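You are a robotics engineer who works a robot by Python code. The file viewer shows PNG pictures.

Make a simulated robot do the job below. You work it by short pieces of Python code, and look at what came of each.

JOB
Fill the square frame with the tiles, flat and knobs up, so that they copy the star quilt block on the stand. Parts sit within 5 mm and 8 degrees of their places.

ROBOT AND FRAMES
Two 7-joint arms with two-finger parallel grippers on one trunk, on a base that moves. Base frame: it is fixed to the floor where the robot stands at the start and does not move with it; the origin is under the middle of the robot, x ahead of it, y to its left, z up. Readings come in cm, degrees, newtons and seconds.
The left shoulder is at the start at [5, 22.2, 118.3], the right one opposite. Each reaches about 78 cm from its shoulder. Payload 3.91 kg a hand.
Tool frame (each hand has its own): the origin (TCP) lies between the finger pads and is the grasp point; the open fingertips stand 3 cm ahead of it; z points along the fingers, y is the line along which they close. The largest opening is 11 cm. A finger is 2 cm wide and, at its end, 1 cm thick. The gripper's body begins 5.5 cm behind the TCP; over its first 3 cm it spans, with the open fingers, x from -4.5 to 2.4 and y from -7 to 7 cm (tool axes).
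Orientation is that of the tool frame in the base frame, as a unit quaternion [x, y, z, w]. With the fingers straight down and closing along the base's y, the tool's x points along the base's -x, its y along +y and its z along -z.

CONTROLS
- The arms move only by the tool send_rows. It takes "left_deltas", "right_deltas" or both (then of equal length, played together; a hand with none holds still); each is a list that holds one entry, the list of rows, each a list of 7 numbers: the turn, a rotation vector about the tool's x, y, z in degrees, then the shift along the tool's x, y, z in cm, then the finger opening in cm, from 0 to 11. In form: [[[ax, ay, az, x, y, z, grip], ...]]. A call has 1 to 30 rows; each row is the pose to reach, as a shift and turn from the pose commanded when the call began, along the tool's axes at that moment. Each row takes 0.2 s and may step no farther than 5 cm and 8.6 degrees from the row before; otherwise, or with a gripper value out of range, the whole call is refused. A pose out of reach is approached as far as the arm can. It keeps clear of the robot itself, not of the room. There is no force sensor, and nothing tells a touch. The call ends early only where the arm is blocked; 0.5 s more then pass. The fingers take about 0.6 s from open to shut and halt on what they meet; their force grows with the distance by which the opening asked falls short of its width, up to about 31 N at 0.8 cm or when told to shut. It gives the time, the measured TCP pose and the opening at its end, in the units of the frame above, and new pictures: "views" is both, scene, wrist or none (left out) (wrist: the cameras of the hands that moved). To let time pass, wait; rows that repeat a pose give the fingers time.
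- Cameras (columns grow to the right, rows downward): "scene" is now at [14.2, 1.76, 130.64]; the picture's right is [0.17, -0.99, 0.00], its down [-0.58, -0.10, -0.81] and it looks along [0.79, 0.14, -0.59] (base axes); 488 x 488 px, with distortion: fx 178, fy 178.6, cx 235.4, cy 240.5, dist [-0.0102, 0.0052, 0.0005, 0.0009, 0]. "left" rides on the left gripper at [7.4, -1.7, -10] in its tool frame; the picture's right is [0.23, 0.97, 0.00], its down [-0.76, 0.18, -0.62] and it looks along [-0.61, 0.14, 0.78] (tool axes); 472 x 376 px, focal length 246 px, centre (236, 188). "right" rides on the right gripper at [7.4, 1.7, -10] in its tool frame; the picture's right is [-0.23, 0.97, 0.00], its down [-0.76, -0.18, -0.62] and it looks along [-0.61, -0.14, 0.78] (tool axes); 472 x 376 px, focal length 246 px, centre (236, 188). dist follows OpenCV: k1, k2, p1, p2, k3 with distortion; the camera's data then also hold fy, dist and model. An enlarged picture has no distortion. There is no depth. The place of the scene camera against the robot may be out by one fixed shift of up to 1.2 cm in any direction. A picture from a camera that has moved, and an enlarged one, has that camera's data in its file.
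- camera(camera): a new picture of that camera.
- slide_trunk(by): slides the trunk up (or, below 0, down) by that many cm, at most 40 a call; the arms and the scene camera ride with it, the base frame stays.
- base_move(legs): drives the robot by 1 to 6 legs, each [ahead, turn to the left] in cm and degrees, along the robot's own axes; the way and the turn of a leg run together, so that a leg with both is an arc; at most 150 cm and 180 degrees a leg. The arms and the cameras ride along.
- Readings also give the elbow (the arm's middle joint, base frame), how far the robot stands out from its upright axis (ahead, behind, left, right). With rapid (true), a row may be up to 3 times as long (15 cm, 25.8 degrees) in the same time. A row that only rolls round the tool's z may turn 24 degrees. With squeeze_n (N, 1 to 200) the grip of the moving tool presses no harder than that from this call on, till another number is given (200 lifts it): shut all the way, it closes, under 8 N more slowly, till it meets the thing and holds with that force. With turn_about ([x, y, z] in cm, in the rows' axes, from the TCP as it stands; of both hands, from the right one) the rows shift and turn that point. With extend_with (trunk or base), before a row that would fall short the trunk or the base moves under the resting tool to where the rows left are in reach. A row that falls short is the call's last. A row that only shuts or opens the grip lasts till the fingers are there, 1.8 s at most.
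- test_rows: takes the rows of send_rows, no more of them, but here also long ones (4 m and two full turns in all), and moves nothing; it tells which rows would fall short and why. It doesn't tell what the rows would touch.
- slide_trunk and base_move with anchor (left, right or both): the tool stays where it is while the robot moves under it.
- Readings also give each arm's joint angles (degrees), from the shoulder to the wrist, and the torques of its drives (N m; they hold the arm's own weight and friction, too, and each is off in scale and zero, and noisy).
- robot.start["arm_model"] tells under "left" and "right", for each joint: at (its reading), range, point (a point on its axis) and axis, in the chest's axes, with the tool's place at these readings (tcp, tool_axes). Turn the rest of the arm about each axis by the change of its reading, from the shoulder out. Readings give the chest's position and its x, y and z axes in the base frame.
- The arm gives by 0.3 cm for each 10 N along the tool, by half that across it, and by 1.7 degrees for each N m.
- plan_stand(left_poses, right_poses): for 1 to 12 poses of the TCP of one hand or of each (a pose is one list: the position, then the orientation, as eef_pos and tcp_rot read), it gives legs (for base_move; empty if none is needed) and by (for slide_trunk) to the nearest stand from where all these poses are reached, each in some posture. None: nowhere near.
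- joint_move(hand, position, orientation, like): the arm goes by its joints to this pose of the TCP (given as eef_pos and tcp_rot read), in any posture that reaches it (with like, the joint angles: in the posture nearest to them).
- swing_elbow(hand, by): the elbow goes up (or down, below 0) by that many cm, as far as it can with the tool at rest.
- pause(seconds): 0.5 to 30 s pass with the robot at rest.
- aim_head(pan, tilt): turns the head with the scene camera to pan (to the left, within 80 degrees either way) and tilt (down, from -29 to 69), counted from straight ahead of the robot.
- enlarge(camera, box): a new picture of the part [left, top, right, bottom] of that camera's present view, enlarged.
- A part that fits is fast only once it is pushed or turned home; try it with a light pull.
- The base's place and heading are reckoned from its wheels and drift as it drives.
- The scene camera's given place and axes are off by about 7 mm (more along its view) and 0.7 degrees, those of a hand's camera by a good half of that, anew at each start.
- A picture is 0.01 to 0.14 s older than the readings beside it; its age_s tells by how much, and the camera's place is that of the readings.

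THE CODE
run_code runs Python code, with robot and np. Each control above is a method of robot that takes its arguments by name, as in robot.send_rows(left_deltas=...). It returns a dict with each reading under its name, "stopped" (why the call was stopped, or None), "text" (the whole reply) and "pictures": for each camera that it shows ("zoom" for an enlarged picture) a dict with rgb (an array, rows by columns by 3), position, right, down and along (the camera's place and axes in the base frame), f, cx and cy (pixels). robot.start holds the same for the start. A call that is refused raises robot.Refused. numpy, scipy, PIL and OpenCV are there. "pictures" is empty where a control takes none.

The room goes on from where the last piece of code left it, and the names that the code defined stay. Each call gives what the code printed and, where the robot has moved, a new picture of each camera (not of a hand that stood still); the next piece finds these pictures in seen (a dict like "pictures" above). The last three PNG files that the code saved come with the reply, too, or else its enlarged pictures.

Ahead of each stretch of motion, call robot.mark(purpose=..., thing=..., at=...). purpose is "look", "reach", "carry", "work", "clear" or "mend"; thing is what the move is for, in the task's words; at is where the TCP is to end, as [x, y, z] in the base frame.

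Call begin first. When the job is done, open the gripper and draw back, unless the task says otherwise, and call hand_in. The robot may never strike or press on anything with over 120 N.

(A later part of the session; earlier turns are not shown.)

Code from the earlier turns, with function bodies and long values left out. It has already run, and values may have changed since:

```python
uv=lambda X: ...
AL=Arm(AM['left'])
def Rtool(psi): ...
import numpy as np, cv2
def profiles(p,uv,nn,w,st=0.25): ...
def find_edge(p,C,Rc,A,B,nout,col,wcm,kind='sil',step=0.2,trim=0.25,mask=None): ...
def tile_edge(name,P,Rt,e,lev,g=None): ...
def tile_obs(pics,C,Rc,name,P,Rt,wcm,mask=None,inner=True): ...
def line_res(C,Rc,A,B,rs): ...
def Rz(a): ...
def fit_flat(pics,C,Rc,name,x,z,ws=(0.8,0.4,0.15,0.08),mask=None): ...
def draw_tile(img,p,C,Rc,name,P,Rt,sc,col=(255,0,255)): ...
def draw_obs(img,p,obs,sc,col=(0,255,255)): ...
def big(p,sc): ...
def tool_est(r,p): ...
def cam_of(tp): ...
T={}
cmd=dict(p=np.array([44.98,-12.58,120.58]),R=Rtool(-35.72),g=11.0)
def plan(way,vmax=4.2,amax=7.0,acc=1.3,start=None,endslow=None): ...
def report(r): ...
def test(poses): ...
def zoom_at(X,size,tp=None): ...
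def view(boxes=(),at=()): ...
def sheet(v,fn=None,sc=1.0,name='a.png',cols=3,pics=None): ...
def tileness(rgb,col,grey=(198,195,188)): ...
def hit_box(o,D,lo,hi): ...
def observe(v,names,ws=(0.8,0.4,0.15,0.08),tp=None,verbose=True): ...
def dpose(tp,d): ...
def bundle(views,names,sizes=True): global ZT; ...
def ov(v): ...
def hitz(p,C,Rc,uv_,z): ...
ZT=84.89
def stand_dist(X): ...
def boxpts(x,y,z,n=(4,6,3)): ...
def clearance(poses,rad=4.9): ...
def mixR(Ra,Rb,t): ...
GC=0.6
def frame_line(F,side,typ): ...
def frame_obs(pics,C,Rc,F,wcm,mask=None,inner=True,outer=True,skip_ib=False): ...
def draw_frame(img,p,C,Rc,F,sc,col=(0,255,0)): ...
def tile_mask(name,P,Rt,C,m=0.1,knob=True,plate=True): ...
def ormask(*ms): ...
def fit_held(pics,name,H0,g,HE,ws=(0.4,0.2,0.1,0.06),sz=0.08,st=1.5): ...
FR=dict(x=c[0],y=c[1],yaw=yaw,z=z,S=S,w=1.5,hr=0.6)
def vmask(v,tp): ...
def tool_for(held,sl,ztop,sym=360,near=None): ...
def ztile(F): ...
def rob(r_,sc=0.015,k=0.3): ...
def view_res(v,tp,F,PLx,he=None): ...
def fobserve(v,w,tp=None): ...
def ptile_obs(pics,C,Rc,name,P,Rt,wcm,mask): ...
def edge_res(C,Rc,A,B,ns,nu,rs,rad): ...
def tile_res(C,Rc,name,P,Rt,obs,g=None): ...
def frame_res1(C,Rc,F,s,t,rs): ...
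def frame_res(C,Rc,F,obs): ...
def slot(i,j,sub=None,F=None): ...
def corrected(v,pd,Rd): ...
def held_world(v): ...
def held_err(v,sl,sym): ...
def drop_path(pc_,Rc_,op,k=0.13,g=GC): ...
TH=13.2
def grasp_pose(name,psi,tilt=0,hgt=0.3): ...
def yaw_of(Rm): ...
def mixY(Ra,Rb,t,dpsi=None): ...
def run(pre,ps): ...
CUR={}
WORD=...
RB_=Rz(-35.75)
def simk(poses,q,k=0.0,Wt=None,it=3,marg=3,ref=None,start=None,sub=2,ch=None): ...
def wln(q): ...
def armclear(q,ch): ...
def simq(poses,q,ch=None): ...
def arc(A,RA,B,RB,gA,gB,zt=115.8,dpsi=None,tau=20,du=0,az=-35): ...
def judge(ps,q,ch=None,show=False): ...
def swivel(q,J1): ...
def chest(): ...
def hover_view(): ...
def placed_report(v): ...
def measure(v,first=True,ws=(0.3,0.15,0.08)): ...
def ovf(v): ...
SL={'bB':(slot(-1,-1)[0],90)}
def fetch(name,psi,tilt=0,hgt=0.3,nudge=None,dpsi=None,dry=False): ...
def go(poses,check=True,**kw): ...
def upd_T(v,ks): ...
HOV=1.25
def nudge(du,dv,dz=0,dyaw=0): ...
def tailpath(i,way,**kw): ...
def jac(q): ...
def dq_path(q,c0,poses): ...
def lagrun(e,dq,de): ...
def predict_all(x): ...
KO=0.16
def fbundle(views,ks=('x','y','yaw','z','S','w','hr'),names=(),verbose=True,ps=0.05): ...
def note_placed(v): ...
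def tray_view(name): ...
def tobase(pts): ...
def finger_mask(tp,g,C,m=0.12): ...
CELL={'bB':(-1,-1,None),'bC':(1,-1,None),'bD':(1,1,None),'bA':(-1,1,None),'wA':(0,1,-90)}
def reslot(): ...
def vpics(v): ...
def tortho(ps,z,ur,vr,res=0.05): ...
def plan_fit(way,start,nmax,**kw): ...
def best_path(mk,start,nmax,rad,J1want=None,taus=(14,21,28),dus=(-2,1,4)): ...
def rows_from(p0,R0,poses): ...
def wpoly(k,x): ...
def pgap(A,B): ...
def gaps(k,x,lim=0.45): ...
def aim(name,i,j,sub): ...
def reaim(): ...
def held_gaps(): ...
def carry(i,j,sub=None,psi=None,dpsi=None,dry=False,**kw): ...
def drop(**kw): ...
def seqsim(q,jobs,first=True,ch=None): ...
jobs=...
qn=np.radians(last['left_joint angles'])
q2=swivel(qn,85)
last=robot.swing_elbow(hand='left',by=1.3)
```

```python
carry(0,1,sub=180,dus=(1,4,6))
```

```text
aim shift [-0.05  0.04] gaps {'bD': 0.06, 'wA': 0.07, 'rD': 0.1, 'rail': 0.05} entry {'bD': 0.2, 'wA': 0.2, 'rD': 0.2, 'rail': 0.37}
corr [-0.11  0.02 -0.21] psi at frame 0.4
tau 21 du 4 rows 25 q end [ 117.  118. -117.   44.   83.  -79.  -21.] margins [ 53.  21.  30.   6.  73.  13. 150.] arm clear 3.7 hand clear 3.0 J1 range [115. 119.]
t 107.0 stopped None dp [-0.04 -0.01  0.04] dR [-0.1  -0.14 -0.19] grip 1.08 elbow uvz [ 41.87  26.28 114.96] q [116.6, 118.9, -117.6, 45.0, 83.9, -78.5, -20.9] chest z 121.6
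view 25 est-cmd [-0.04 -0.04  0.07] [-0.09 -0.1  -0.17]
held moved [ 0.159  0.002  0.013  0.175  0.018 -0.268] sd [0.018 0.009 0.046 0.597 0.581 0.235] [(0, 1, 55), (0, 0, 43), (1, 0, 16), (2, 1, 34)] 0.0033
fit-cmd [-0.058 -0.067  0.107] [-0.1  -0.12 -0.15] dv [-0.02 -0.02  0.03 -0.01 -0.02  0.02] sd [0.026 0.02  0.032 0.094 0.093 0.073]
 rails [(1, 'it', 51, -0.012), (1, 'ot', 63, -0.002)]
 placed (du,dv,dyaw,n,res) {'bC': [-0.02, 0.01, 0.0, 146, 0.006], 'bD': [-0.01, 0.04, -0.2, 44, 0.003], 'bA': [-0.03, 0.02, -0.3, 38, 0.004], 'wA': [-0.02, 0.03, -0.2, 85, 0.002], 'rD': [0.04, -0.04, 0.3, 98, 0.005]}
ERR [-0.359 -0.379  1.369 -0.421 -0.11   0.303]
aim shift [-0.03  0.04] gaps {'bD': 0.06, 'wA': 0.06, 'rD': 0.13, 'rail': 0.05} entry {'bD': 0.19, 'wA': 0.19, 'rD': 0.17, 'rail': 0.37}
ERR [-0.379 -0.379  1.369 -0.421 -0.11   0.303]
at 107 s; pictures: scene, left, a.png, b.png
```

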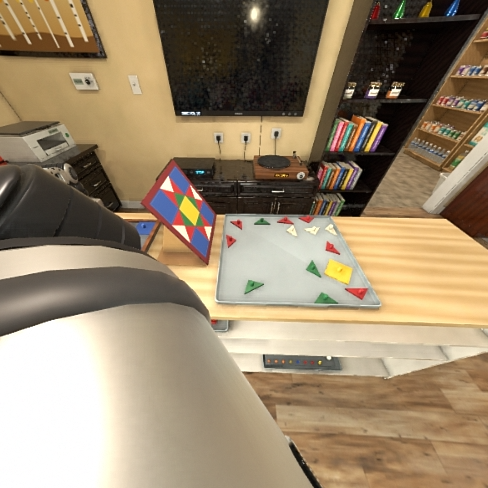

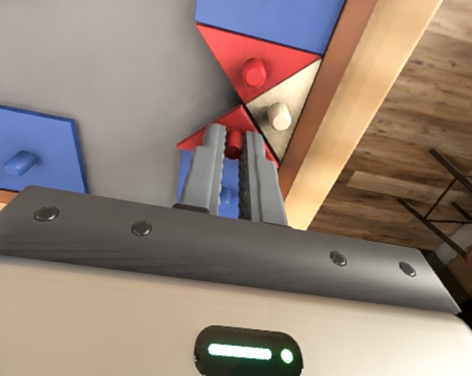

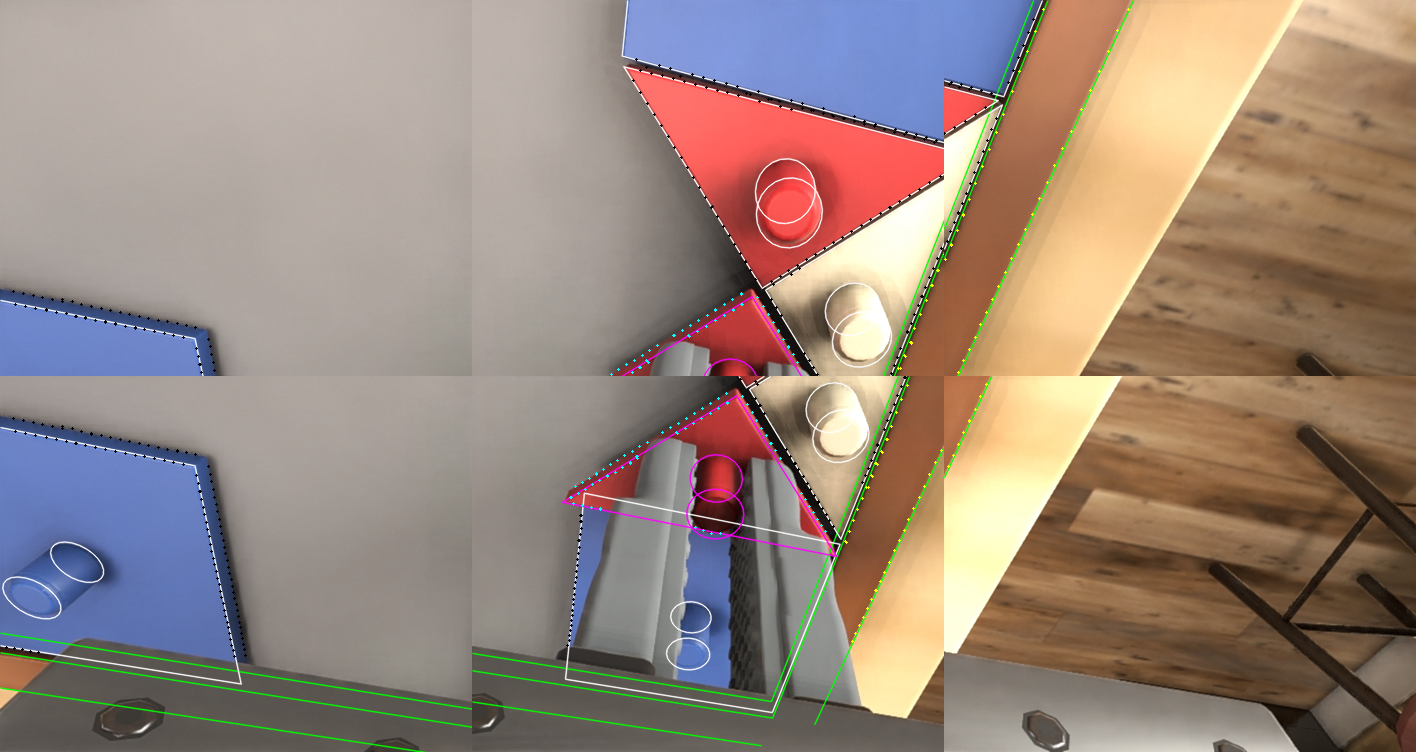

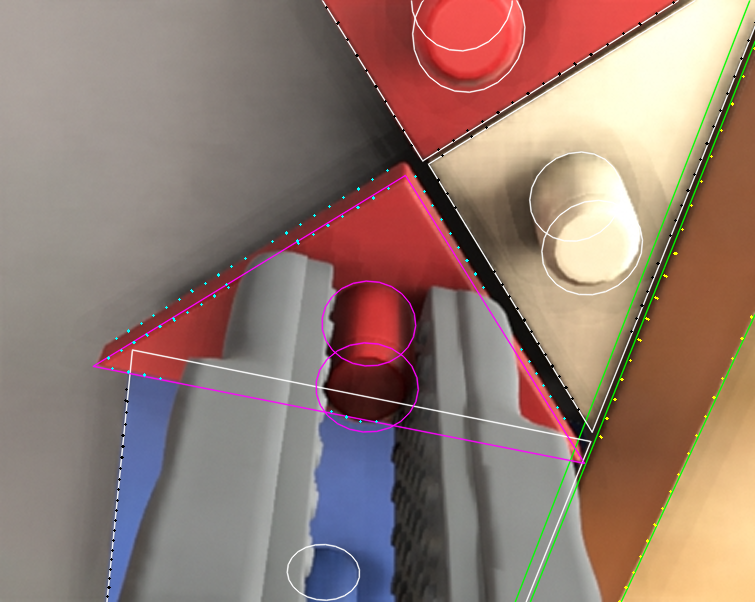

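```python
drop(dz=0.0,extra=(0.02,0.06,0))
```

```text
drop [ 0.29  0.51 -1.37] [0.27 0.18 0.42]
t 108.3 stopped None dp [-0.06 -0.09  0.17] dR [ 0.09 -0.27 -0.03] grip 1.08 elbow uvz [ 43.21  25.54 114.71] q [120.9, 117.1, -122.4, 39.9, 84.2, -76.8, -22.7] chest z 121.6
view 26 est-cmd [-0.01 -0.12  0.14] [ 0.03 -0.29 -0.06]
held moved [ 0.021 -0.024  0.003  0.07   0.037 -0.049] sd [0.01  0.008 0.02  0.293 0.289 0.201] [(0, 1, 52), (0, 0, 43), (1, 0, 16), (2, 1, 32)] 0.004
fit-cmd [-0.047 -0.116  0.216] [ 0.01 -0.31 -0.08] dv [-0.04 -0.    0.08 -0.02 -0.01 -0.02] sd [0.029 0.02  0.031 0.096 0.095 0.076]
 rails [(1, 'it', 48, -0.01), (1, 'ot', 56, -0.002)]
 placed (du,dv,dyaw,n,res) {'bC': [-0.02, 0.0, -0.0, 105, 0.005], 'bD': [-0.01, 0.04, 0.0, 42, 0.01], 'bA': [-0.03, 0.02, -0.3, 19, 0.002], 'wA': [-0.02, 0.03, -0.2, 57, 0.002], 'rD': [0.04, -0.04, 0.3, 96, 0.007]}
ERR [ 0.01   0.037  0.112  0.022 -0.246  0.002]
gaps now {'bD': 0.06, 'wA': 0.04, 'rD': 0.16, 'rail': 0.02}
at 108 s; pictures: scene, left, a.png
```

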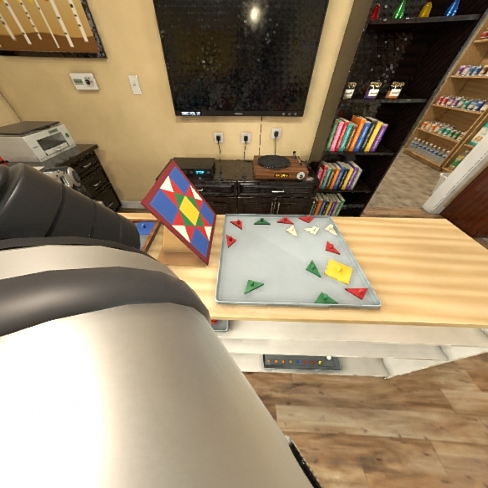

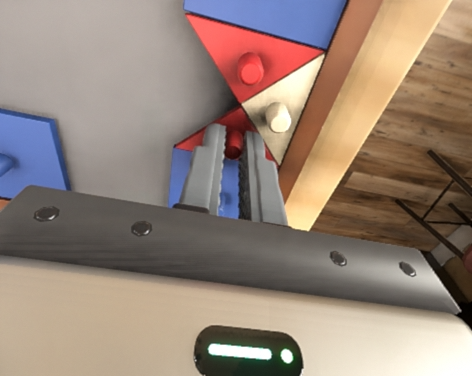

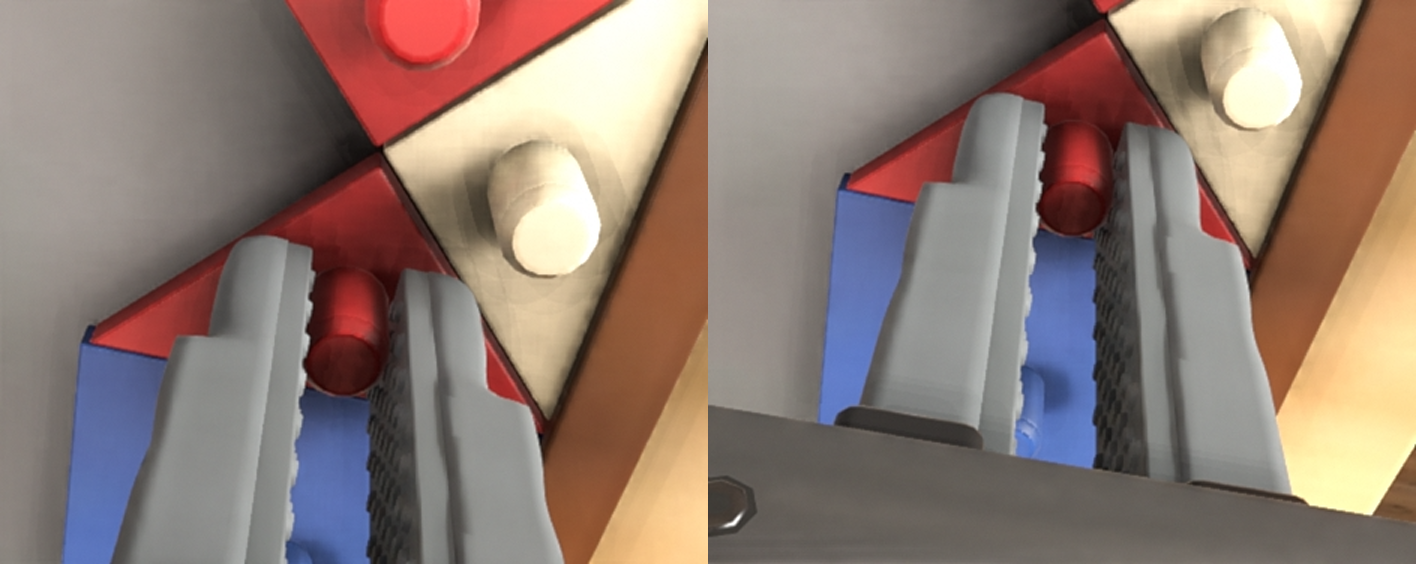

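```python
fetch('wB',-87.5,tilt=6,hgt=0.25)
```

```text
tau 21 du -2 rows 28 q end [ 74.  32. -87.  37.  90. -71. -35.] margins [ 51.  23.  26.  35.  73.  16. 137.] arm clear 7.5 hand clear 4.8 J1 range [73. 75.]
t 114.8 stopped None dp [-0.12 -0.02 -0.01] dR [ 0.04 -0.07  0.01] grip 2.52 elbow uvz [ 55.93  -9.42 114.14] q [73.1, 32.3, -85.6, 37.7, 88.3, -71.0, -34.0] chest z 121.72
view 27 est-cmd [-0.09 -0.02 -0.05] [ 0.07 -0.07 -0.03]
dv [-0.02  0.03 -0.04  0.01  0.    0.  ] {'rG': [0.05, -0.06, 0.03], 'wB': [0.06, -0.1, 0.02]}
tile in tool [-0.077  0.135  3.268]
at 115 s; pictures: scene, left, a.png
```

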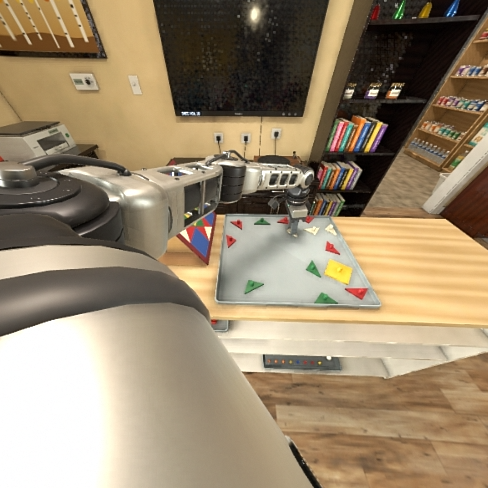

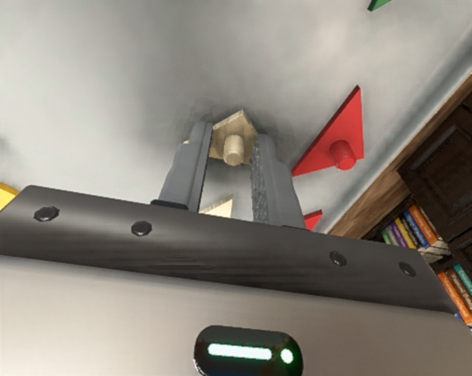

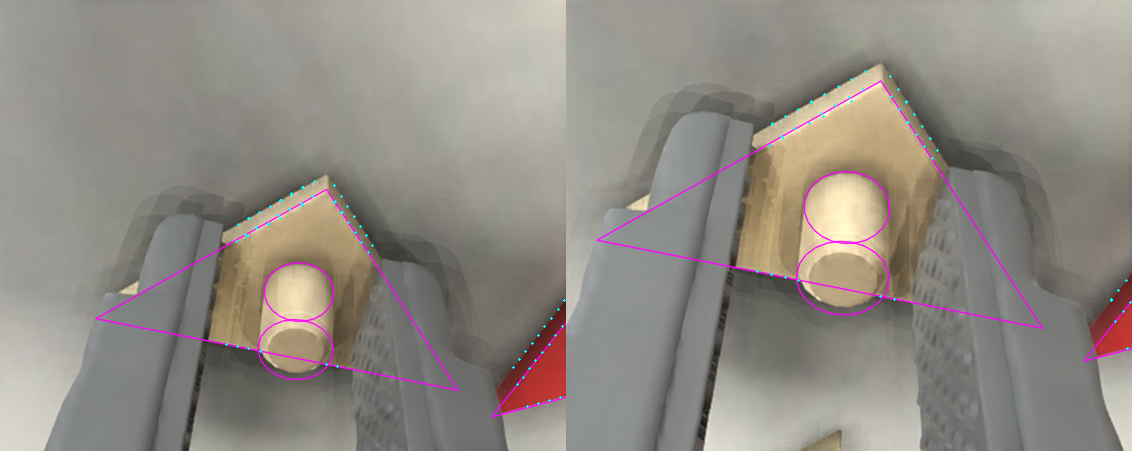

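```python
def carry(i,j,sub=None,psi=None,dpsi=None,dry=False,**kw):
    name=CUR['name']; Hn=CUR['v']['inhand']; A0,RA0=grasp_pose(name,CUR['psi'],CUR['tilt'],CUR['hgt'])
    Pd=RA0.T@(np.r_[T[name][:2],ZT]-A0); RA=cmd['R']; e=Hn[0]-Pd
    c=np.array([e[0] if abs(e[0])>0.2 else 0,e[1],e[2] if abs(e[2])>0.16 else 0]); Pd=Hn[0]-c*[0.8,1,0.7]
    d=RA@c; A=cmd['p']+d; assert np.linalg.norm(d)<0.9
    sym=90 if sub is None else 360; sl,op=aim(name,i,j,sub); held=(Pd,Hn[1])
    B,RB=tool_for(held,sl,ztile(FR)+HOV,sym,near=Rtool(TH+(psi or 0))); B=B+op*KO
    print('corr',c.round(2),'psi at frame',round(yaw_of(RB)-TH,1))
    pre=[(A,RA,1.7),(A,RA,GC)]; B1=B+[0,0,0.3]
    ps=best_path(lambda tau,du:arc(A,RA,B,RB,GC,GC,dpsi=dpsi,tau=tau,du=du)+[(B1,RB,GC)],dict(p=A,R=RA,g=GC),27,4.9 if sub is None else 3.8,**kw)
    ps+=[(B,RB,GC)]
    if dry: print(test(ps[-30:])); return
    CUR.update(held=held,sl=sl,op=op,sym=sym); SL[name]=(slot(i,j,sub)[0],sym); CELL[name]=(i,j,sub)
    robot.mark(purpose='carry',thing=WORD[name[0]],at=(B-[0,0,HOV]).tolist())
    run(pre,ps); v=hover_view(); CUR['v']=v; measure(v); reaim()
    sheet(v,ovf(v),1.0,cols=3,pics=v['z'][:6]); sheet(v,ovf(v),1.6,pics=[v['z'][6]],name='b.png')
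carry(1,0,sub=180)
```

```text
aim shift [0.02 0.02] gaps {'bC': 0.16, 'bD': 0.16, 'rail': 0.05} entry {'bC': 0.16, 'bD': 0.16, 'rail': 0.24}
corr [0.   0.13 0.  ] psi at frame 0.7
tau 14 du 1 rows 27 q end [ 113.  110. -127.   49.   95.  -68.  -10.] margins [ 57.  29.  20.  36.  69.  15. 138.] arm clear 7.4 hand clear 2.8 J1 range [105. 114.]
t 121.5 stopped None dp [-0.25 -0.01  0.07] dR [-0.14  0.14 -0.11] grip 1.1 elbow uvz [ 45.36  24.8  116.96] q [113.8, 110.5, -126.8, 49.1, 94.2, -68.2, -10.0] chest z 121.66
view 28 est-cmd [-0.16 -0.01  0.04] [-0.16  0.11 -0.17]
held moved [ 0.007  0.012  0.005  0.1   -0.035 -1.429] sd [0.025 0.009 0.049 0.593 0.53  0.27 ] [(0, 1, 45), (0, 0, 35), (1, 0, 10), (2, 1, 29), (2, 0, 8)] 0.002
fit-cmd [-0.155 -0.054  0.054] [-0.15  0.12 -0.13] dv [ 0.   -0.04  0.01  0.01  0.01  0.03] sd [0.015 0.015 0.009 0.055 0.082 0.059]
 rails [(0, 'it', 70, 0.002), (0, 'ot', 73, 0.001), (1, 'it', 32, -0.007), (1, 'ot', 27, -0.01), (3, 'it', 25, 0.011), (3, 'ot', 21, 0.003)]
 placed (du,dv,dyaw,n,res) {'bC': [-0.04, 0.04, 0.0, 210, 0.002], 'bD': [-0.02, 0.04, -0.1, 234, 0.006], 'wA': [-0.02, 0.03, -0.2, 8, 0.015], 'rA': [0.01, 0.06, 0.1, 75, 0.006]}
ERR [-0.372 -0.034  1.308 -1.562  0.195  0.216]
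aim shift [0.03 0.  ] gaps {'bC': 0.12, 'bD': 0.18, 'rail': 0.04} entry {'bC': 0.1, 'bD': 0.18, 'rail': 0.24}
ERR [-0.379 -0.019  1.308 -1.562  0.195  0.216]
at 121 s; pictures: scene, left, a.png, b.png
```

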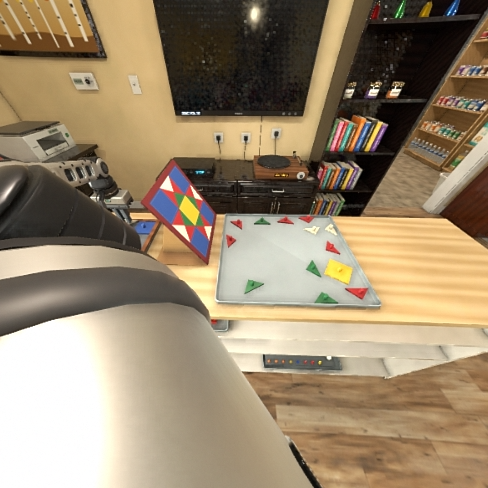

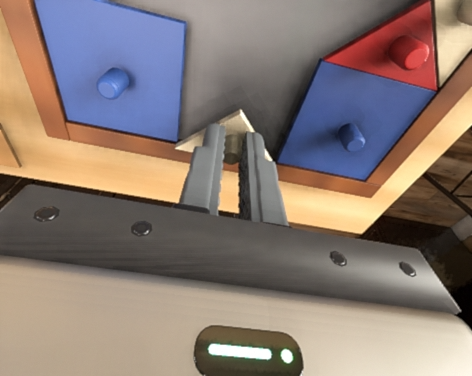

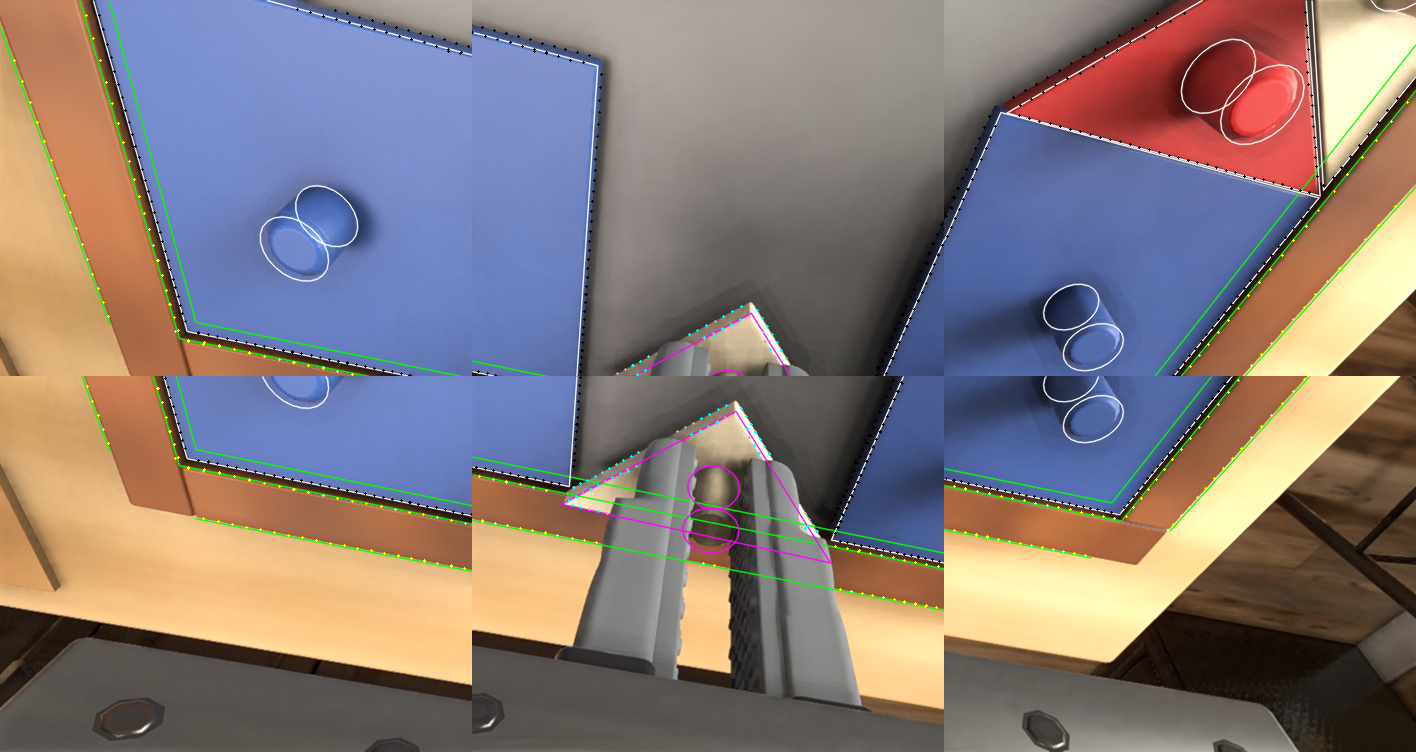

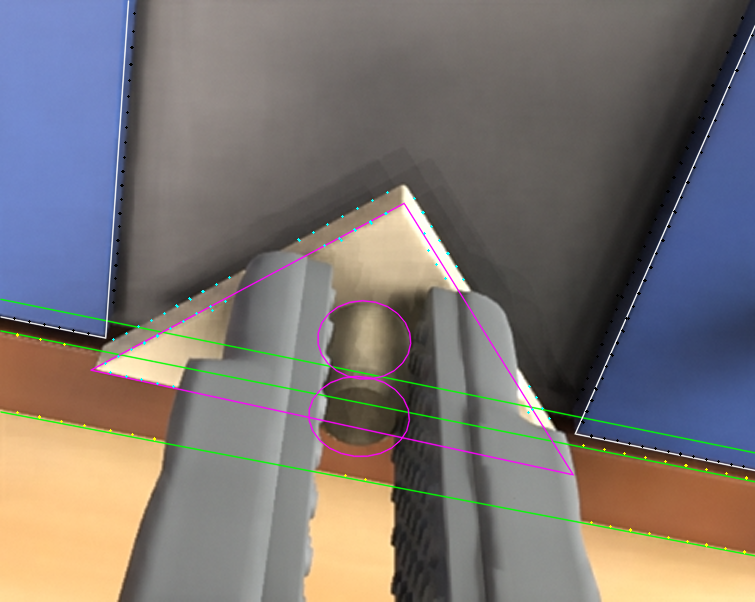

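```python
CUR['sl'][:2]+=(Rz(FR['yaw'])@np.array([0,0.035,0]))[:2]
drop(dz=0.0,extra=(0.02,0.03,0))
```

```text
drop [ 0.36  0.15 -1.31] [ 0.26 -0.13  1.56]
t 122.7 stopped None dp [-0.25 -0.07  0.2 ] dR [ 0.14 -0.01 -0.15] grip 1.1 elbow uvz [ 46.18  24.51 116.78] q [117.4, 109.1, -133.0, 46.4, 96.0, -65.9, -9.3] chest z 121.57
view 29 est-cmd [-0.12 -0.1   0.21] [ 0.1   0.04 -0.1 ]
held moved [-0.007 -0.005 -0.    -0.008 -0.008 -0.238] sd [0.029 0.027 0.02  0.297 0.297 0.364] [(0, 0, 4), (1, 0, 10), (2, 1, 27), (2, 0, 17)] 0.0011
fit-cmd [-0.223 -0.102  0.165] [ 0.07  0.08 -0.06] dv [-0.11 -0.   -0.04 -0.03  0.04  0.04] sd [0.015 0.016 0.01  0.055 0.085 0.064]
 rails [(0, 'it', 75, -0.004), (0, 'ot', 67, 0.001), (1, 'it', 28, -0.005), (1, 'ot', 25, -0.013), (3, 'it', 23, 0.012), (3, 'ot', 11, 0.005)]
 placed (du,dv,dyaw,n,res) {'bC': [-0.04, 0.04, -0.0, 188, 0.001], 'bD': [-0.01, 0.03, -0.2, 222, 0.008], 'wA': [-0.02, 0.03, -0.2, 4, 0.012], 'rA': [0.01, 0.05, 0.0, 75, 0.005]}
ERR [-0.045  0.017  0.111 -0.165 -0.087 -0.214]
gaps now {'bC': 0.16, 'bD': 0.12, 'rail': 0.08}
at 123 s; pictures: scene, left, a.png
```

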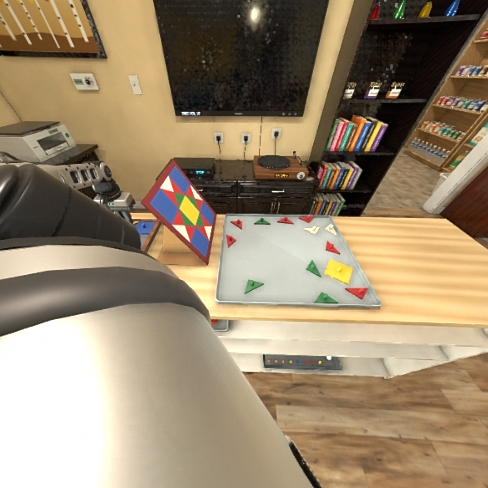

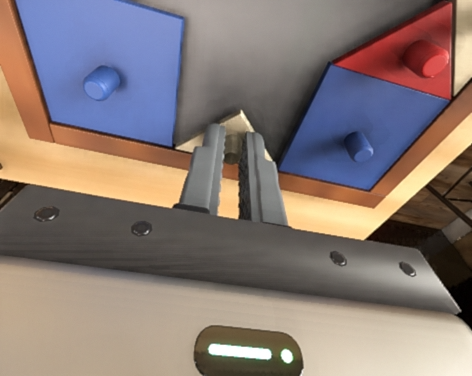

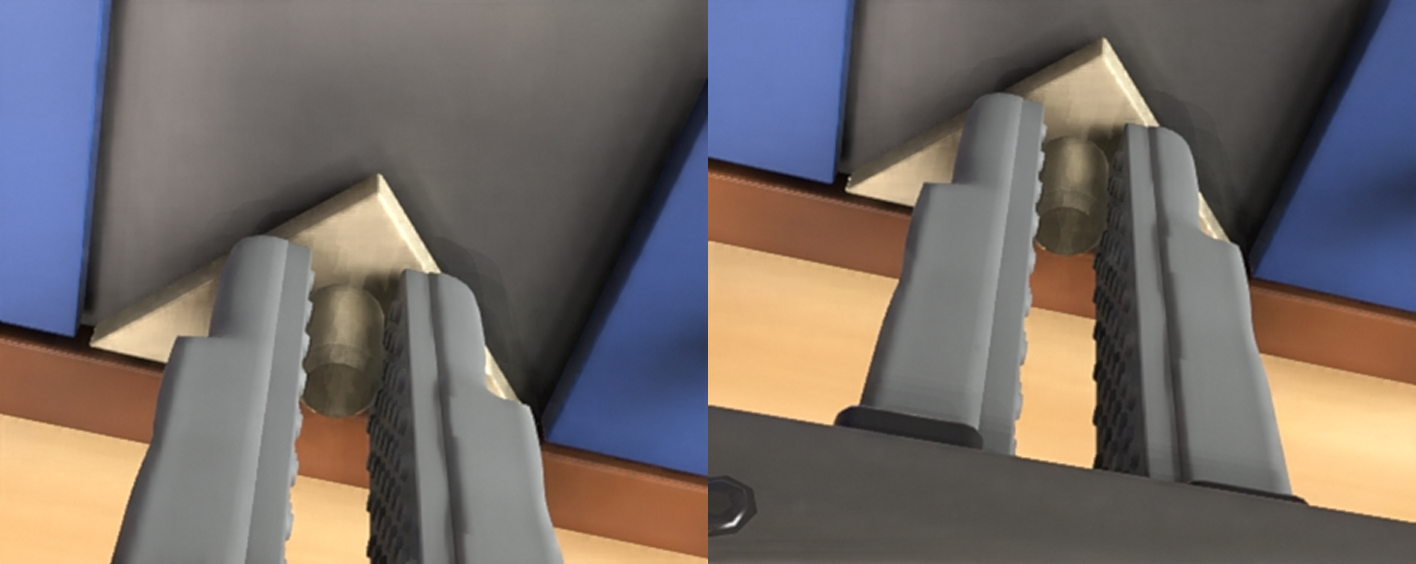

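```python
fetch('rC',-80.1,nudge=(0.05,0,-0.1))
```

```text
tau 14 du 1 rows 23 q end [ 74.  78. -98.  95.  84. -66. -14.] margins [ 54.  30.  16.  42.  68.  13. 157.] arm clear 3.1 hand clear 2.9 J1 range [73. 78.]
t 128.3 stopped None dp [ 0.1  -0.05  0.05] dR [ 0.16  0.03 -0.  ] grip 2.57 elbow uvz [ 55.88  14.05 119.29] q [72.5, 78.3, -97.4, 94.2, 84.1, -65.9, -13.7] chest z 121.97
view 30 est-cmd [0.12 0.02 0.03] [ 0.08  0.01 -0.06]
dv [ 0.04  0.02  0.04 -0.   -0.03 -0.01] {'rC': [0.0, -0.04, 0.11], 'rF': [-0.03, 0.02, 0.08]}
tile in tool [-0.012 -0.179  3.369]
at 128 s; pictures: scene, left, a.png
```

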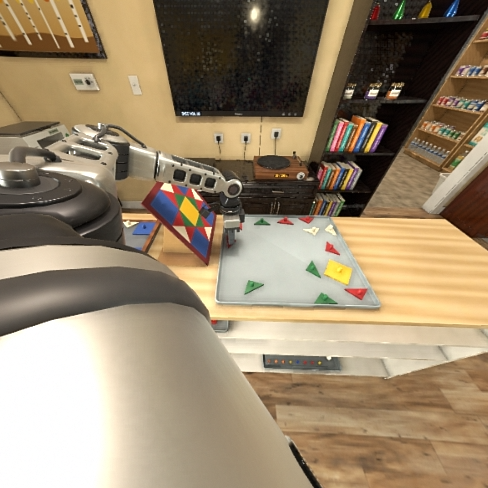

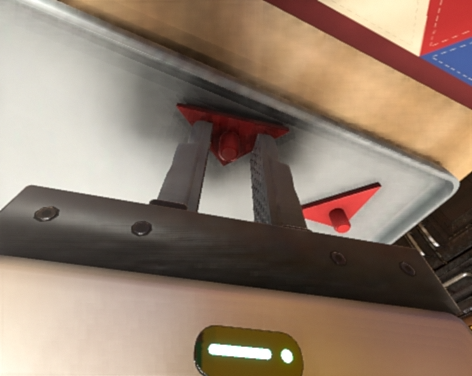

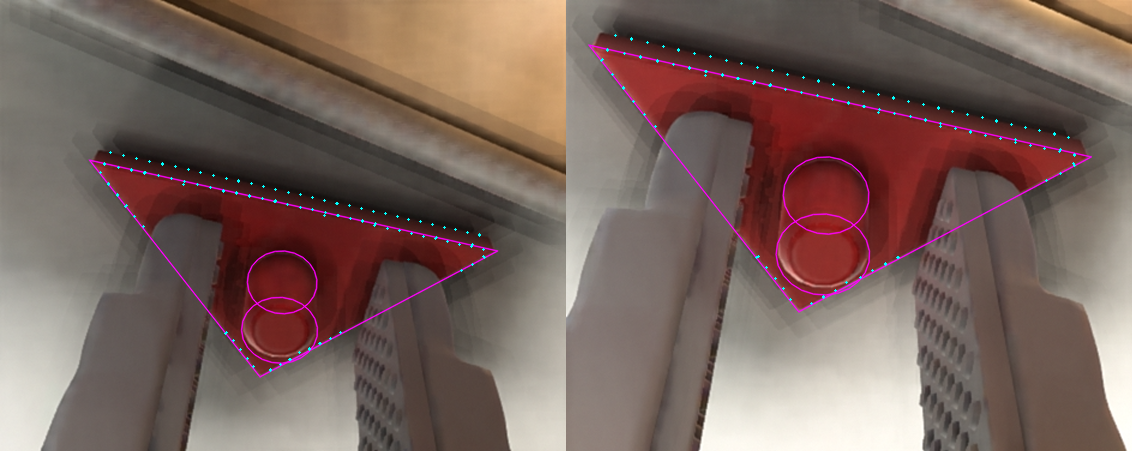

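```python
carry(1,0,sub=90)
```

```text
aim shift [0.04 0.05] gaps {'bC': 0.06, 'wB': 0.06, 'rail': 0.05} entry {'bC': 0.19, 'wB': 0.19, 'rail': 0.37}
corr [ 0.   -0.18  0.  ] psi at frame 90.7
tau 21 du 1 rows 27 q end [ 107.  109. -126.   53.   98.  -71.   84.] margins [63. 30. 21. 42. 66. 17. 86.] arm clear 3.8 hand clear 2.9 J1 range [104. 110.]
t 135.0 stopped None dp [-0.11 -0.02 -0.03] dR [-0.09 -0.06 -0.12] grip 1.07 elbow uvz [ 45.64  25.05 117.47] q [111.7, 110.3, -126.4, 53.2, 93.9, -72.8, 84.3] chest z 121.65
view 31 est-cmd [-0.03 -0.04 -0.1 ] [-0.1  -0.09 -0.1 ]
held moved [-0.014  0.01   0.038  0.099  0.142 -0.21 ] sd [0.016 0.013 0.035 0.687 0.561 0.302] [(0, 0, 20), (1, 1, 93), (1, 0, 93), (2, 0, 26)] 0.0019
fit-cmd [-0.035 -0.043 -0.103] [-0.12 -0.07 -0.08] dv [-0.01 -0.   -0.   -0.02  0.01  0.02] sd [0.013 0.025 0.02  0.086 0.075 0.063]
 rails [(0, 'it', 45, -0.013), (0, 'ot', 90, -0.001), (2, 'ib', 20, 0.006), (2, 'it', 22, -0.005), (2, 'ot', 19, 0.001)]
 placed (du,dv,dyaw,n,res) {'bB': [-0.03, 0.05, -0.1, 113, 0.002], 'bC': [-0.05, 0.02, 0.0, 145, 0.002], 'bD': [-0.05, 0.02, -0.2, 37, 0.006], 'bA': [-0.06, -0.0, -0.2, 71, 0.01], 'rD': [0.04, -0.03, 0.3, 20, 0.002], 'wB': [0.01, 0.07, 0.2, 84, 0.002]}
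ERR [-0.372  0.078  1.186 -0.29   0.057  0.275]
aim shift [0.04 0.04] gaps {'bC': 0.07, 'wB': 0.07, 'rail': 0.05} entry {'bC': 0.2, 'wB': 0.2, 'rail': 0.37}
ERR [-0.373  0.082  1.186 -0.29   0.057  0.275]
at 135 s; pictures: scene, left, a.png, b.png
```

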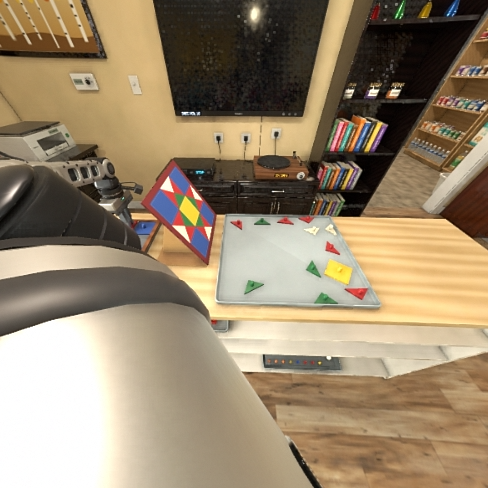

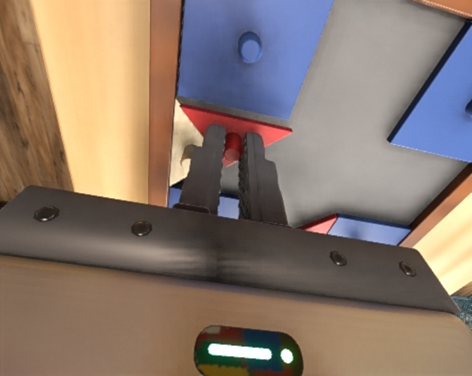

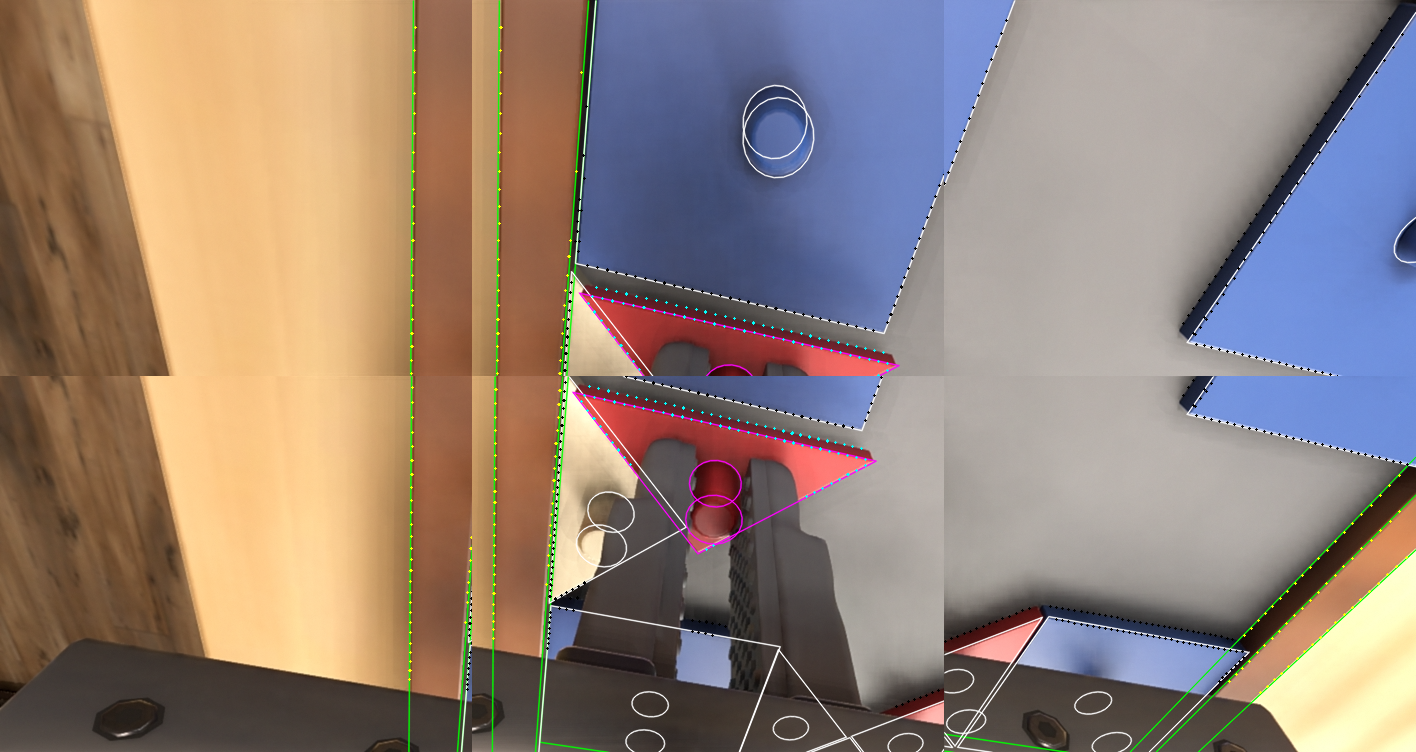

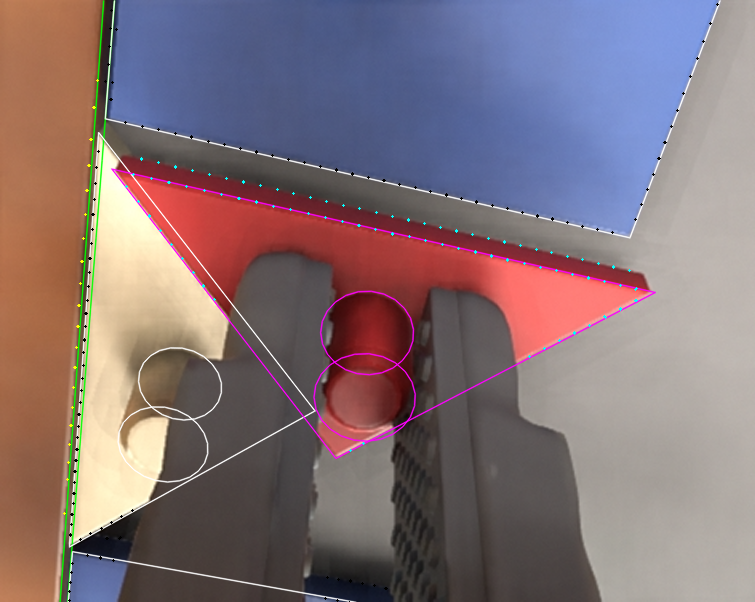

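```python
drop(dz=-0.04,extra=(0.06,-0.01,0))
```

```text
drop [ 0.44 -0.   -1.23] [0.28 0.01 0.29]
t 136.2 stopped None dp [-0.15 -0.03 -0.03] dR [ 0.11 -0.01  0.17] grip 1.07 elbow uvz [ 46.09  23.98 117.31] q [114.2, 108.6, -131.9, 51.0, 95.7, -70.7, 84.4] chest z 121.65
view 32 est-cmd [-0.11 -0.05 -0.06] [0.15 0.01 0.15]
held moved [ 0.004  0.003  0.001  0.004 -0.02   0.084] sd [0.015 0.019 0.019 0.299 0.29  0.359] [(0, 0, 20), (1, 0, 47), (2, 0, 26)] 0.0012
fit-cmd [-0.071 -0.082  0.006] [0.13 0.11 0.17] dv [ 0.04 -0.04  0.07 -0.01  0.09  0.03] sd [0.01  0.024 0.02  0.087 0.073 0.065]
 rails [(0, 'ot', 85, -0.001), (2, 'ib', 17, 0.01), (2, 'it', 17, -0.005), (2, 'ot', 14, 0.0)]
 placed (du,dv,dyaw,n,res) {'bB': [-0.02, 0.06, -0.0, 89, 0.002], 'bC': [-0.04, 0.04, 0.1, 109, 0.002], 'bD': [-0.01, 0.03, -0.1, 8, 0.005], 'bA': [-0.03, 0.0, -0.1, 63, 0.011], 'rD': [0.04, -0.03, 0.3, 6, 0.001], 'wB': [0.0, 0.07, 0.3, 74, 0.003]}
ERR [ 0.005 -0.018  0.07   0.338  0.119 -0.307]
gaps now {'bC': 0.02, 'wB': 0.09, 'rail': 0.04}
at 136 s; pictures: scene, left, a.png
```

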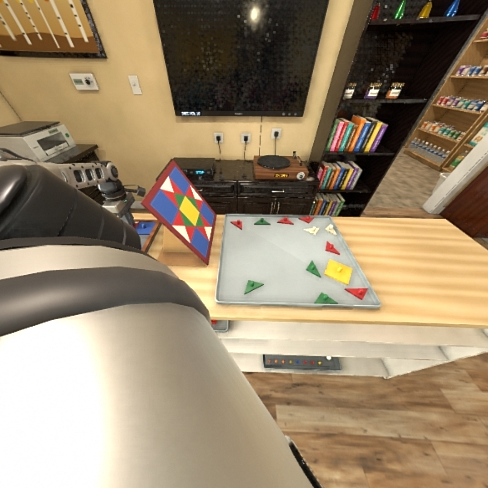

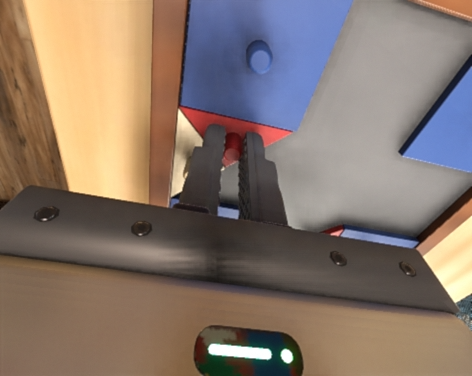

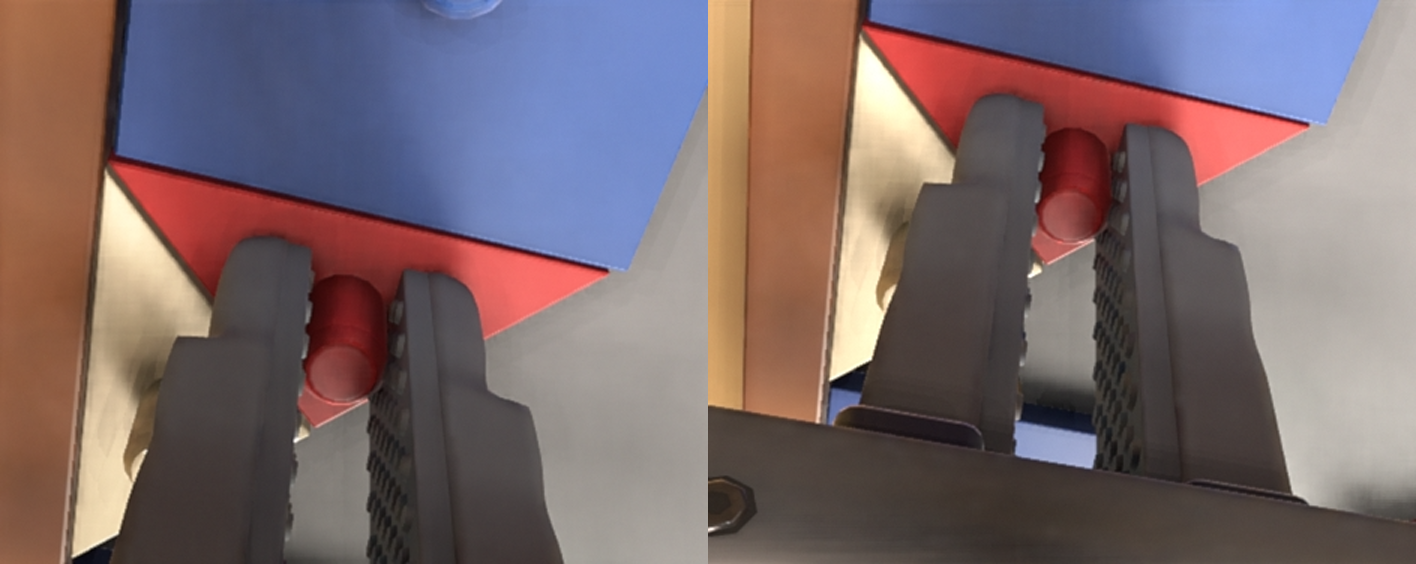

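```python
fetch('rF',46.9,tilt=5,hgt=0.25)
```

```text
tau 21 du 1 rows 23 q end [ 74.  63. -95.  65.  86. -70. 100.] margins [57. 31. 19. 46. 69. 14. 60.] arm clear 3.7 hand clear 4.0 J1 range [72. 76.]
t 142.0 stopped None dp [ 0.12 -0.12 -0.02] dR [ 0.13  0.04 -0.04] grip 2.59 elbow uvz [ 57.62   6.24 117.45] q [73.3, 63.0, -93.9, 65.3, 85.6, -70.7, 100.1] chest z 121.73
view 33 est-cmd [ 0.11 -0.12 -0.04] [ 0.1   0.01 -0.03]
dv [-0.08 -0.03  0.01  0.    0.01 -0.01] {'rF': [0.05, 0.01, -0.22], 'gD': [0.06, 0.06, -0.06]}
tile in tool [-0.069  0.066  3.314]
at 142 s; pictures: scene, left, a.png
```

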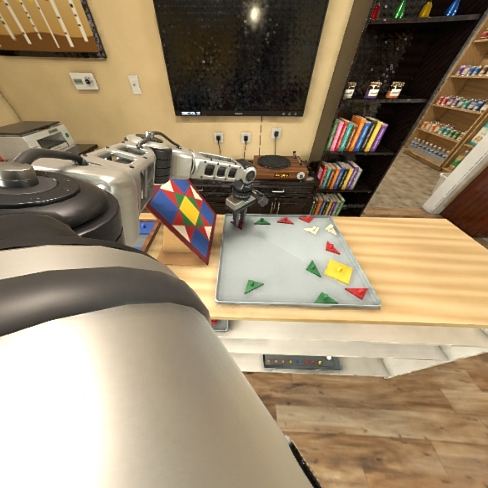

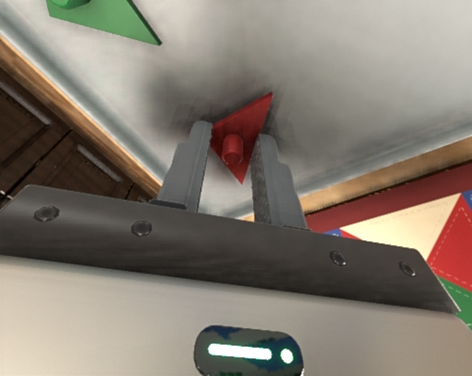

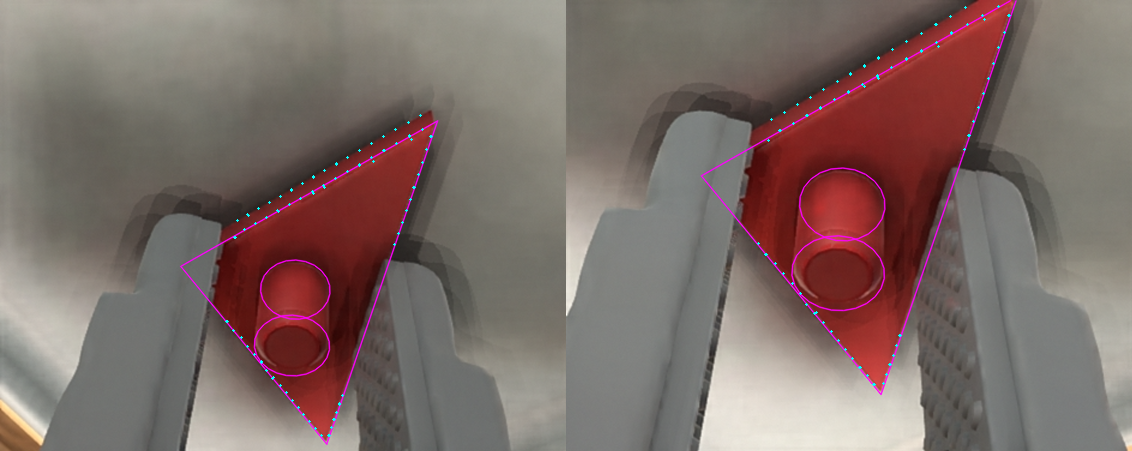

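```python
carry(1,0,sub=-90)
```

```text
aim shift [-0.03  0.03] gaps {'bD': 0.06, 'rA': 0.18, 'wB': 0.05, 'rC': 0.18, 'rail': 0.12} entry {'bD': 0.19, 'rA': 0.31, 'wB': 0.19, 'rC': 0.31, 'rail': 0.44}
corr [0.   0.07 0.  ] psi at frame 0.8
tau 14 du 1 rows 23 q end [ 116.  115. -122.   51.   87.  -72.  -12.] margins [54. 27. 25. 44. 77. 12. 71.] arm clear 3.8 hand clear 2.9 J1 range [112. 117.]
t 148.0 stopped None dp [-0.07  0.08  0.05] dR [-0.22 -0.16  0.11] grip 1.08 elbow uvz [ 43.81  25.6  115.76] q [115.6, 115.1, -122.6, 50.2, 88.8, -71.4, -12.1] chest z 121.78
view 34 est-cmd [-0.01  0.06  0.01] [-0.17 -0.11  0.  ]
held moved [ 0.004 -0.083  0.022  0.071 -0.158 -0.693] sd [0.011 0.024 0.05  0.568 0.665 0.291] [(0, 0, 14), (1, 0, 31), (2, 1, 48), (2, 0, 41)] 0.0044
fit-cmd [-0.124  0.086 -0.016] [-0.14 -0.04  0.03] dv [-0.11  0.03 -0.02  0.03  0.07  0.03] sd [0.016 0.018 0.011 0.067 0.078 0.063]
 rails [(0, 'it', 69, -0.003), (0, 'ot', 59, -0.0), (1, 'it', 37, -0.009), (1, 'ot', 40, -0.006), (3, 'it', 27, -0.005), (3, 'ot', 11, -0.003)]
 placed (du,dv,dyaw,n,res) {'bC': [-0.04, 0.04, -0.0, 140, 0.003], 'bD': [-0.0, 0.05, -0.1, 94, 0.002], 'wA': [-0.02, 0.05, -0.1, 15, 0.001], 'rD': [0.04, -0.03, 0.3, 4, 0.01], 'rA': [0.02, 0.06, -0.1, 122, 0.002], 'wB': [0.05, 0.06, 0.2, 32, 0.001], 'rC': [0.04, 0.01, 0.1, 243, 0.002]}
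ERR [-0.502 -0.031  1.256 -0.659 -0.075  0.299]
aim shift [0.04 0.03] gaps {'bD': 0.06, 'rA': 0.18, 'wB': 0.06, 'rC': 0.15, 'rail': 0.05} entry {'bD': 0.19, 'rA': 0.31, 'wB': 0.19, 'rC': 0.28, 'rail': 0.37}
ERR [-0.565 -0.037  1.256 -0.659 -0.075  0.299]
at 148 s; pictures: scene, left, a.png, b.png
```

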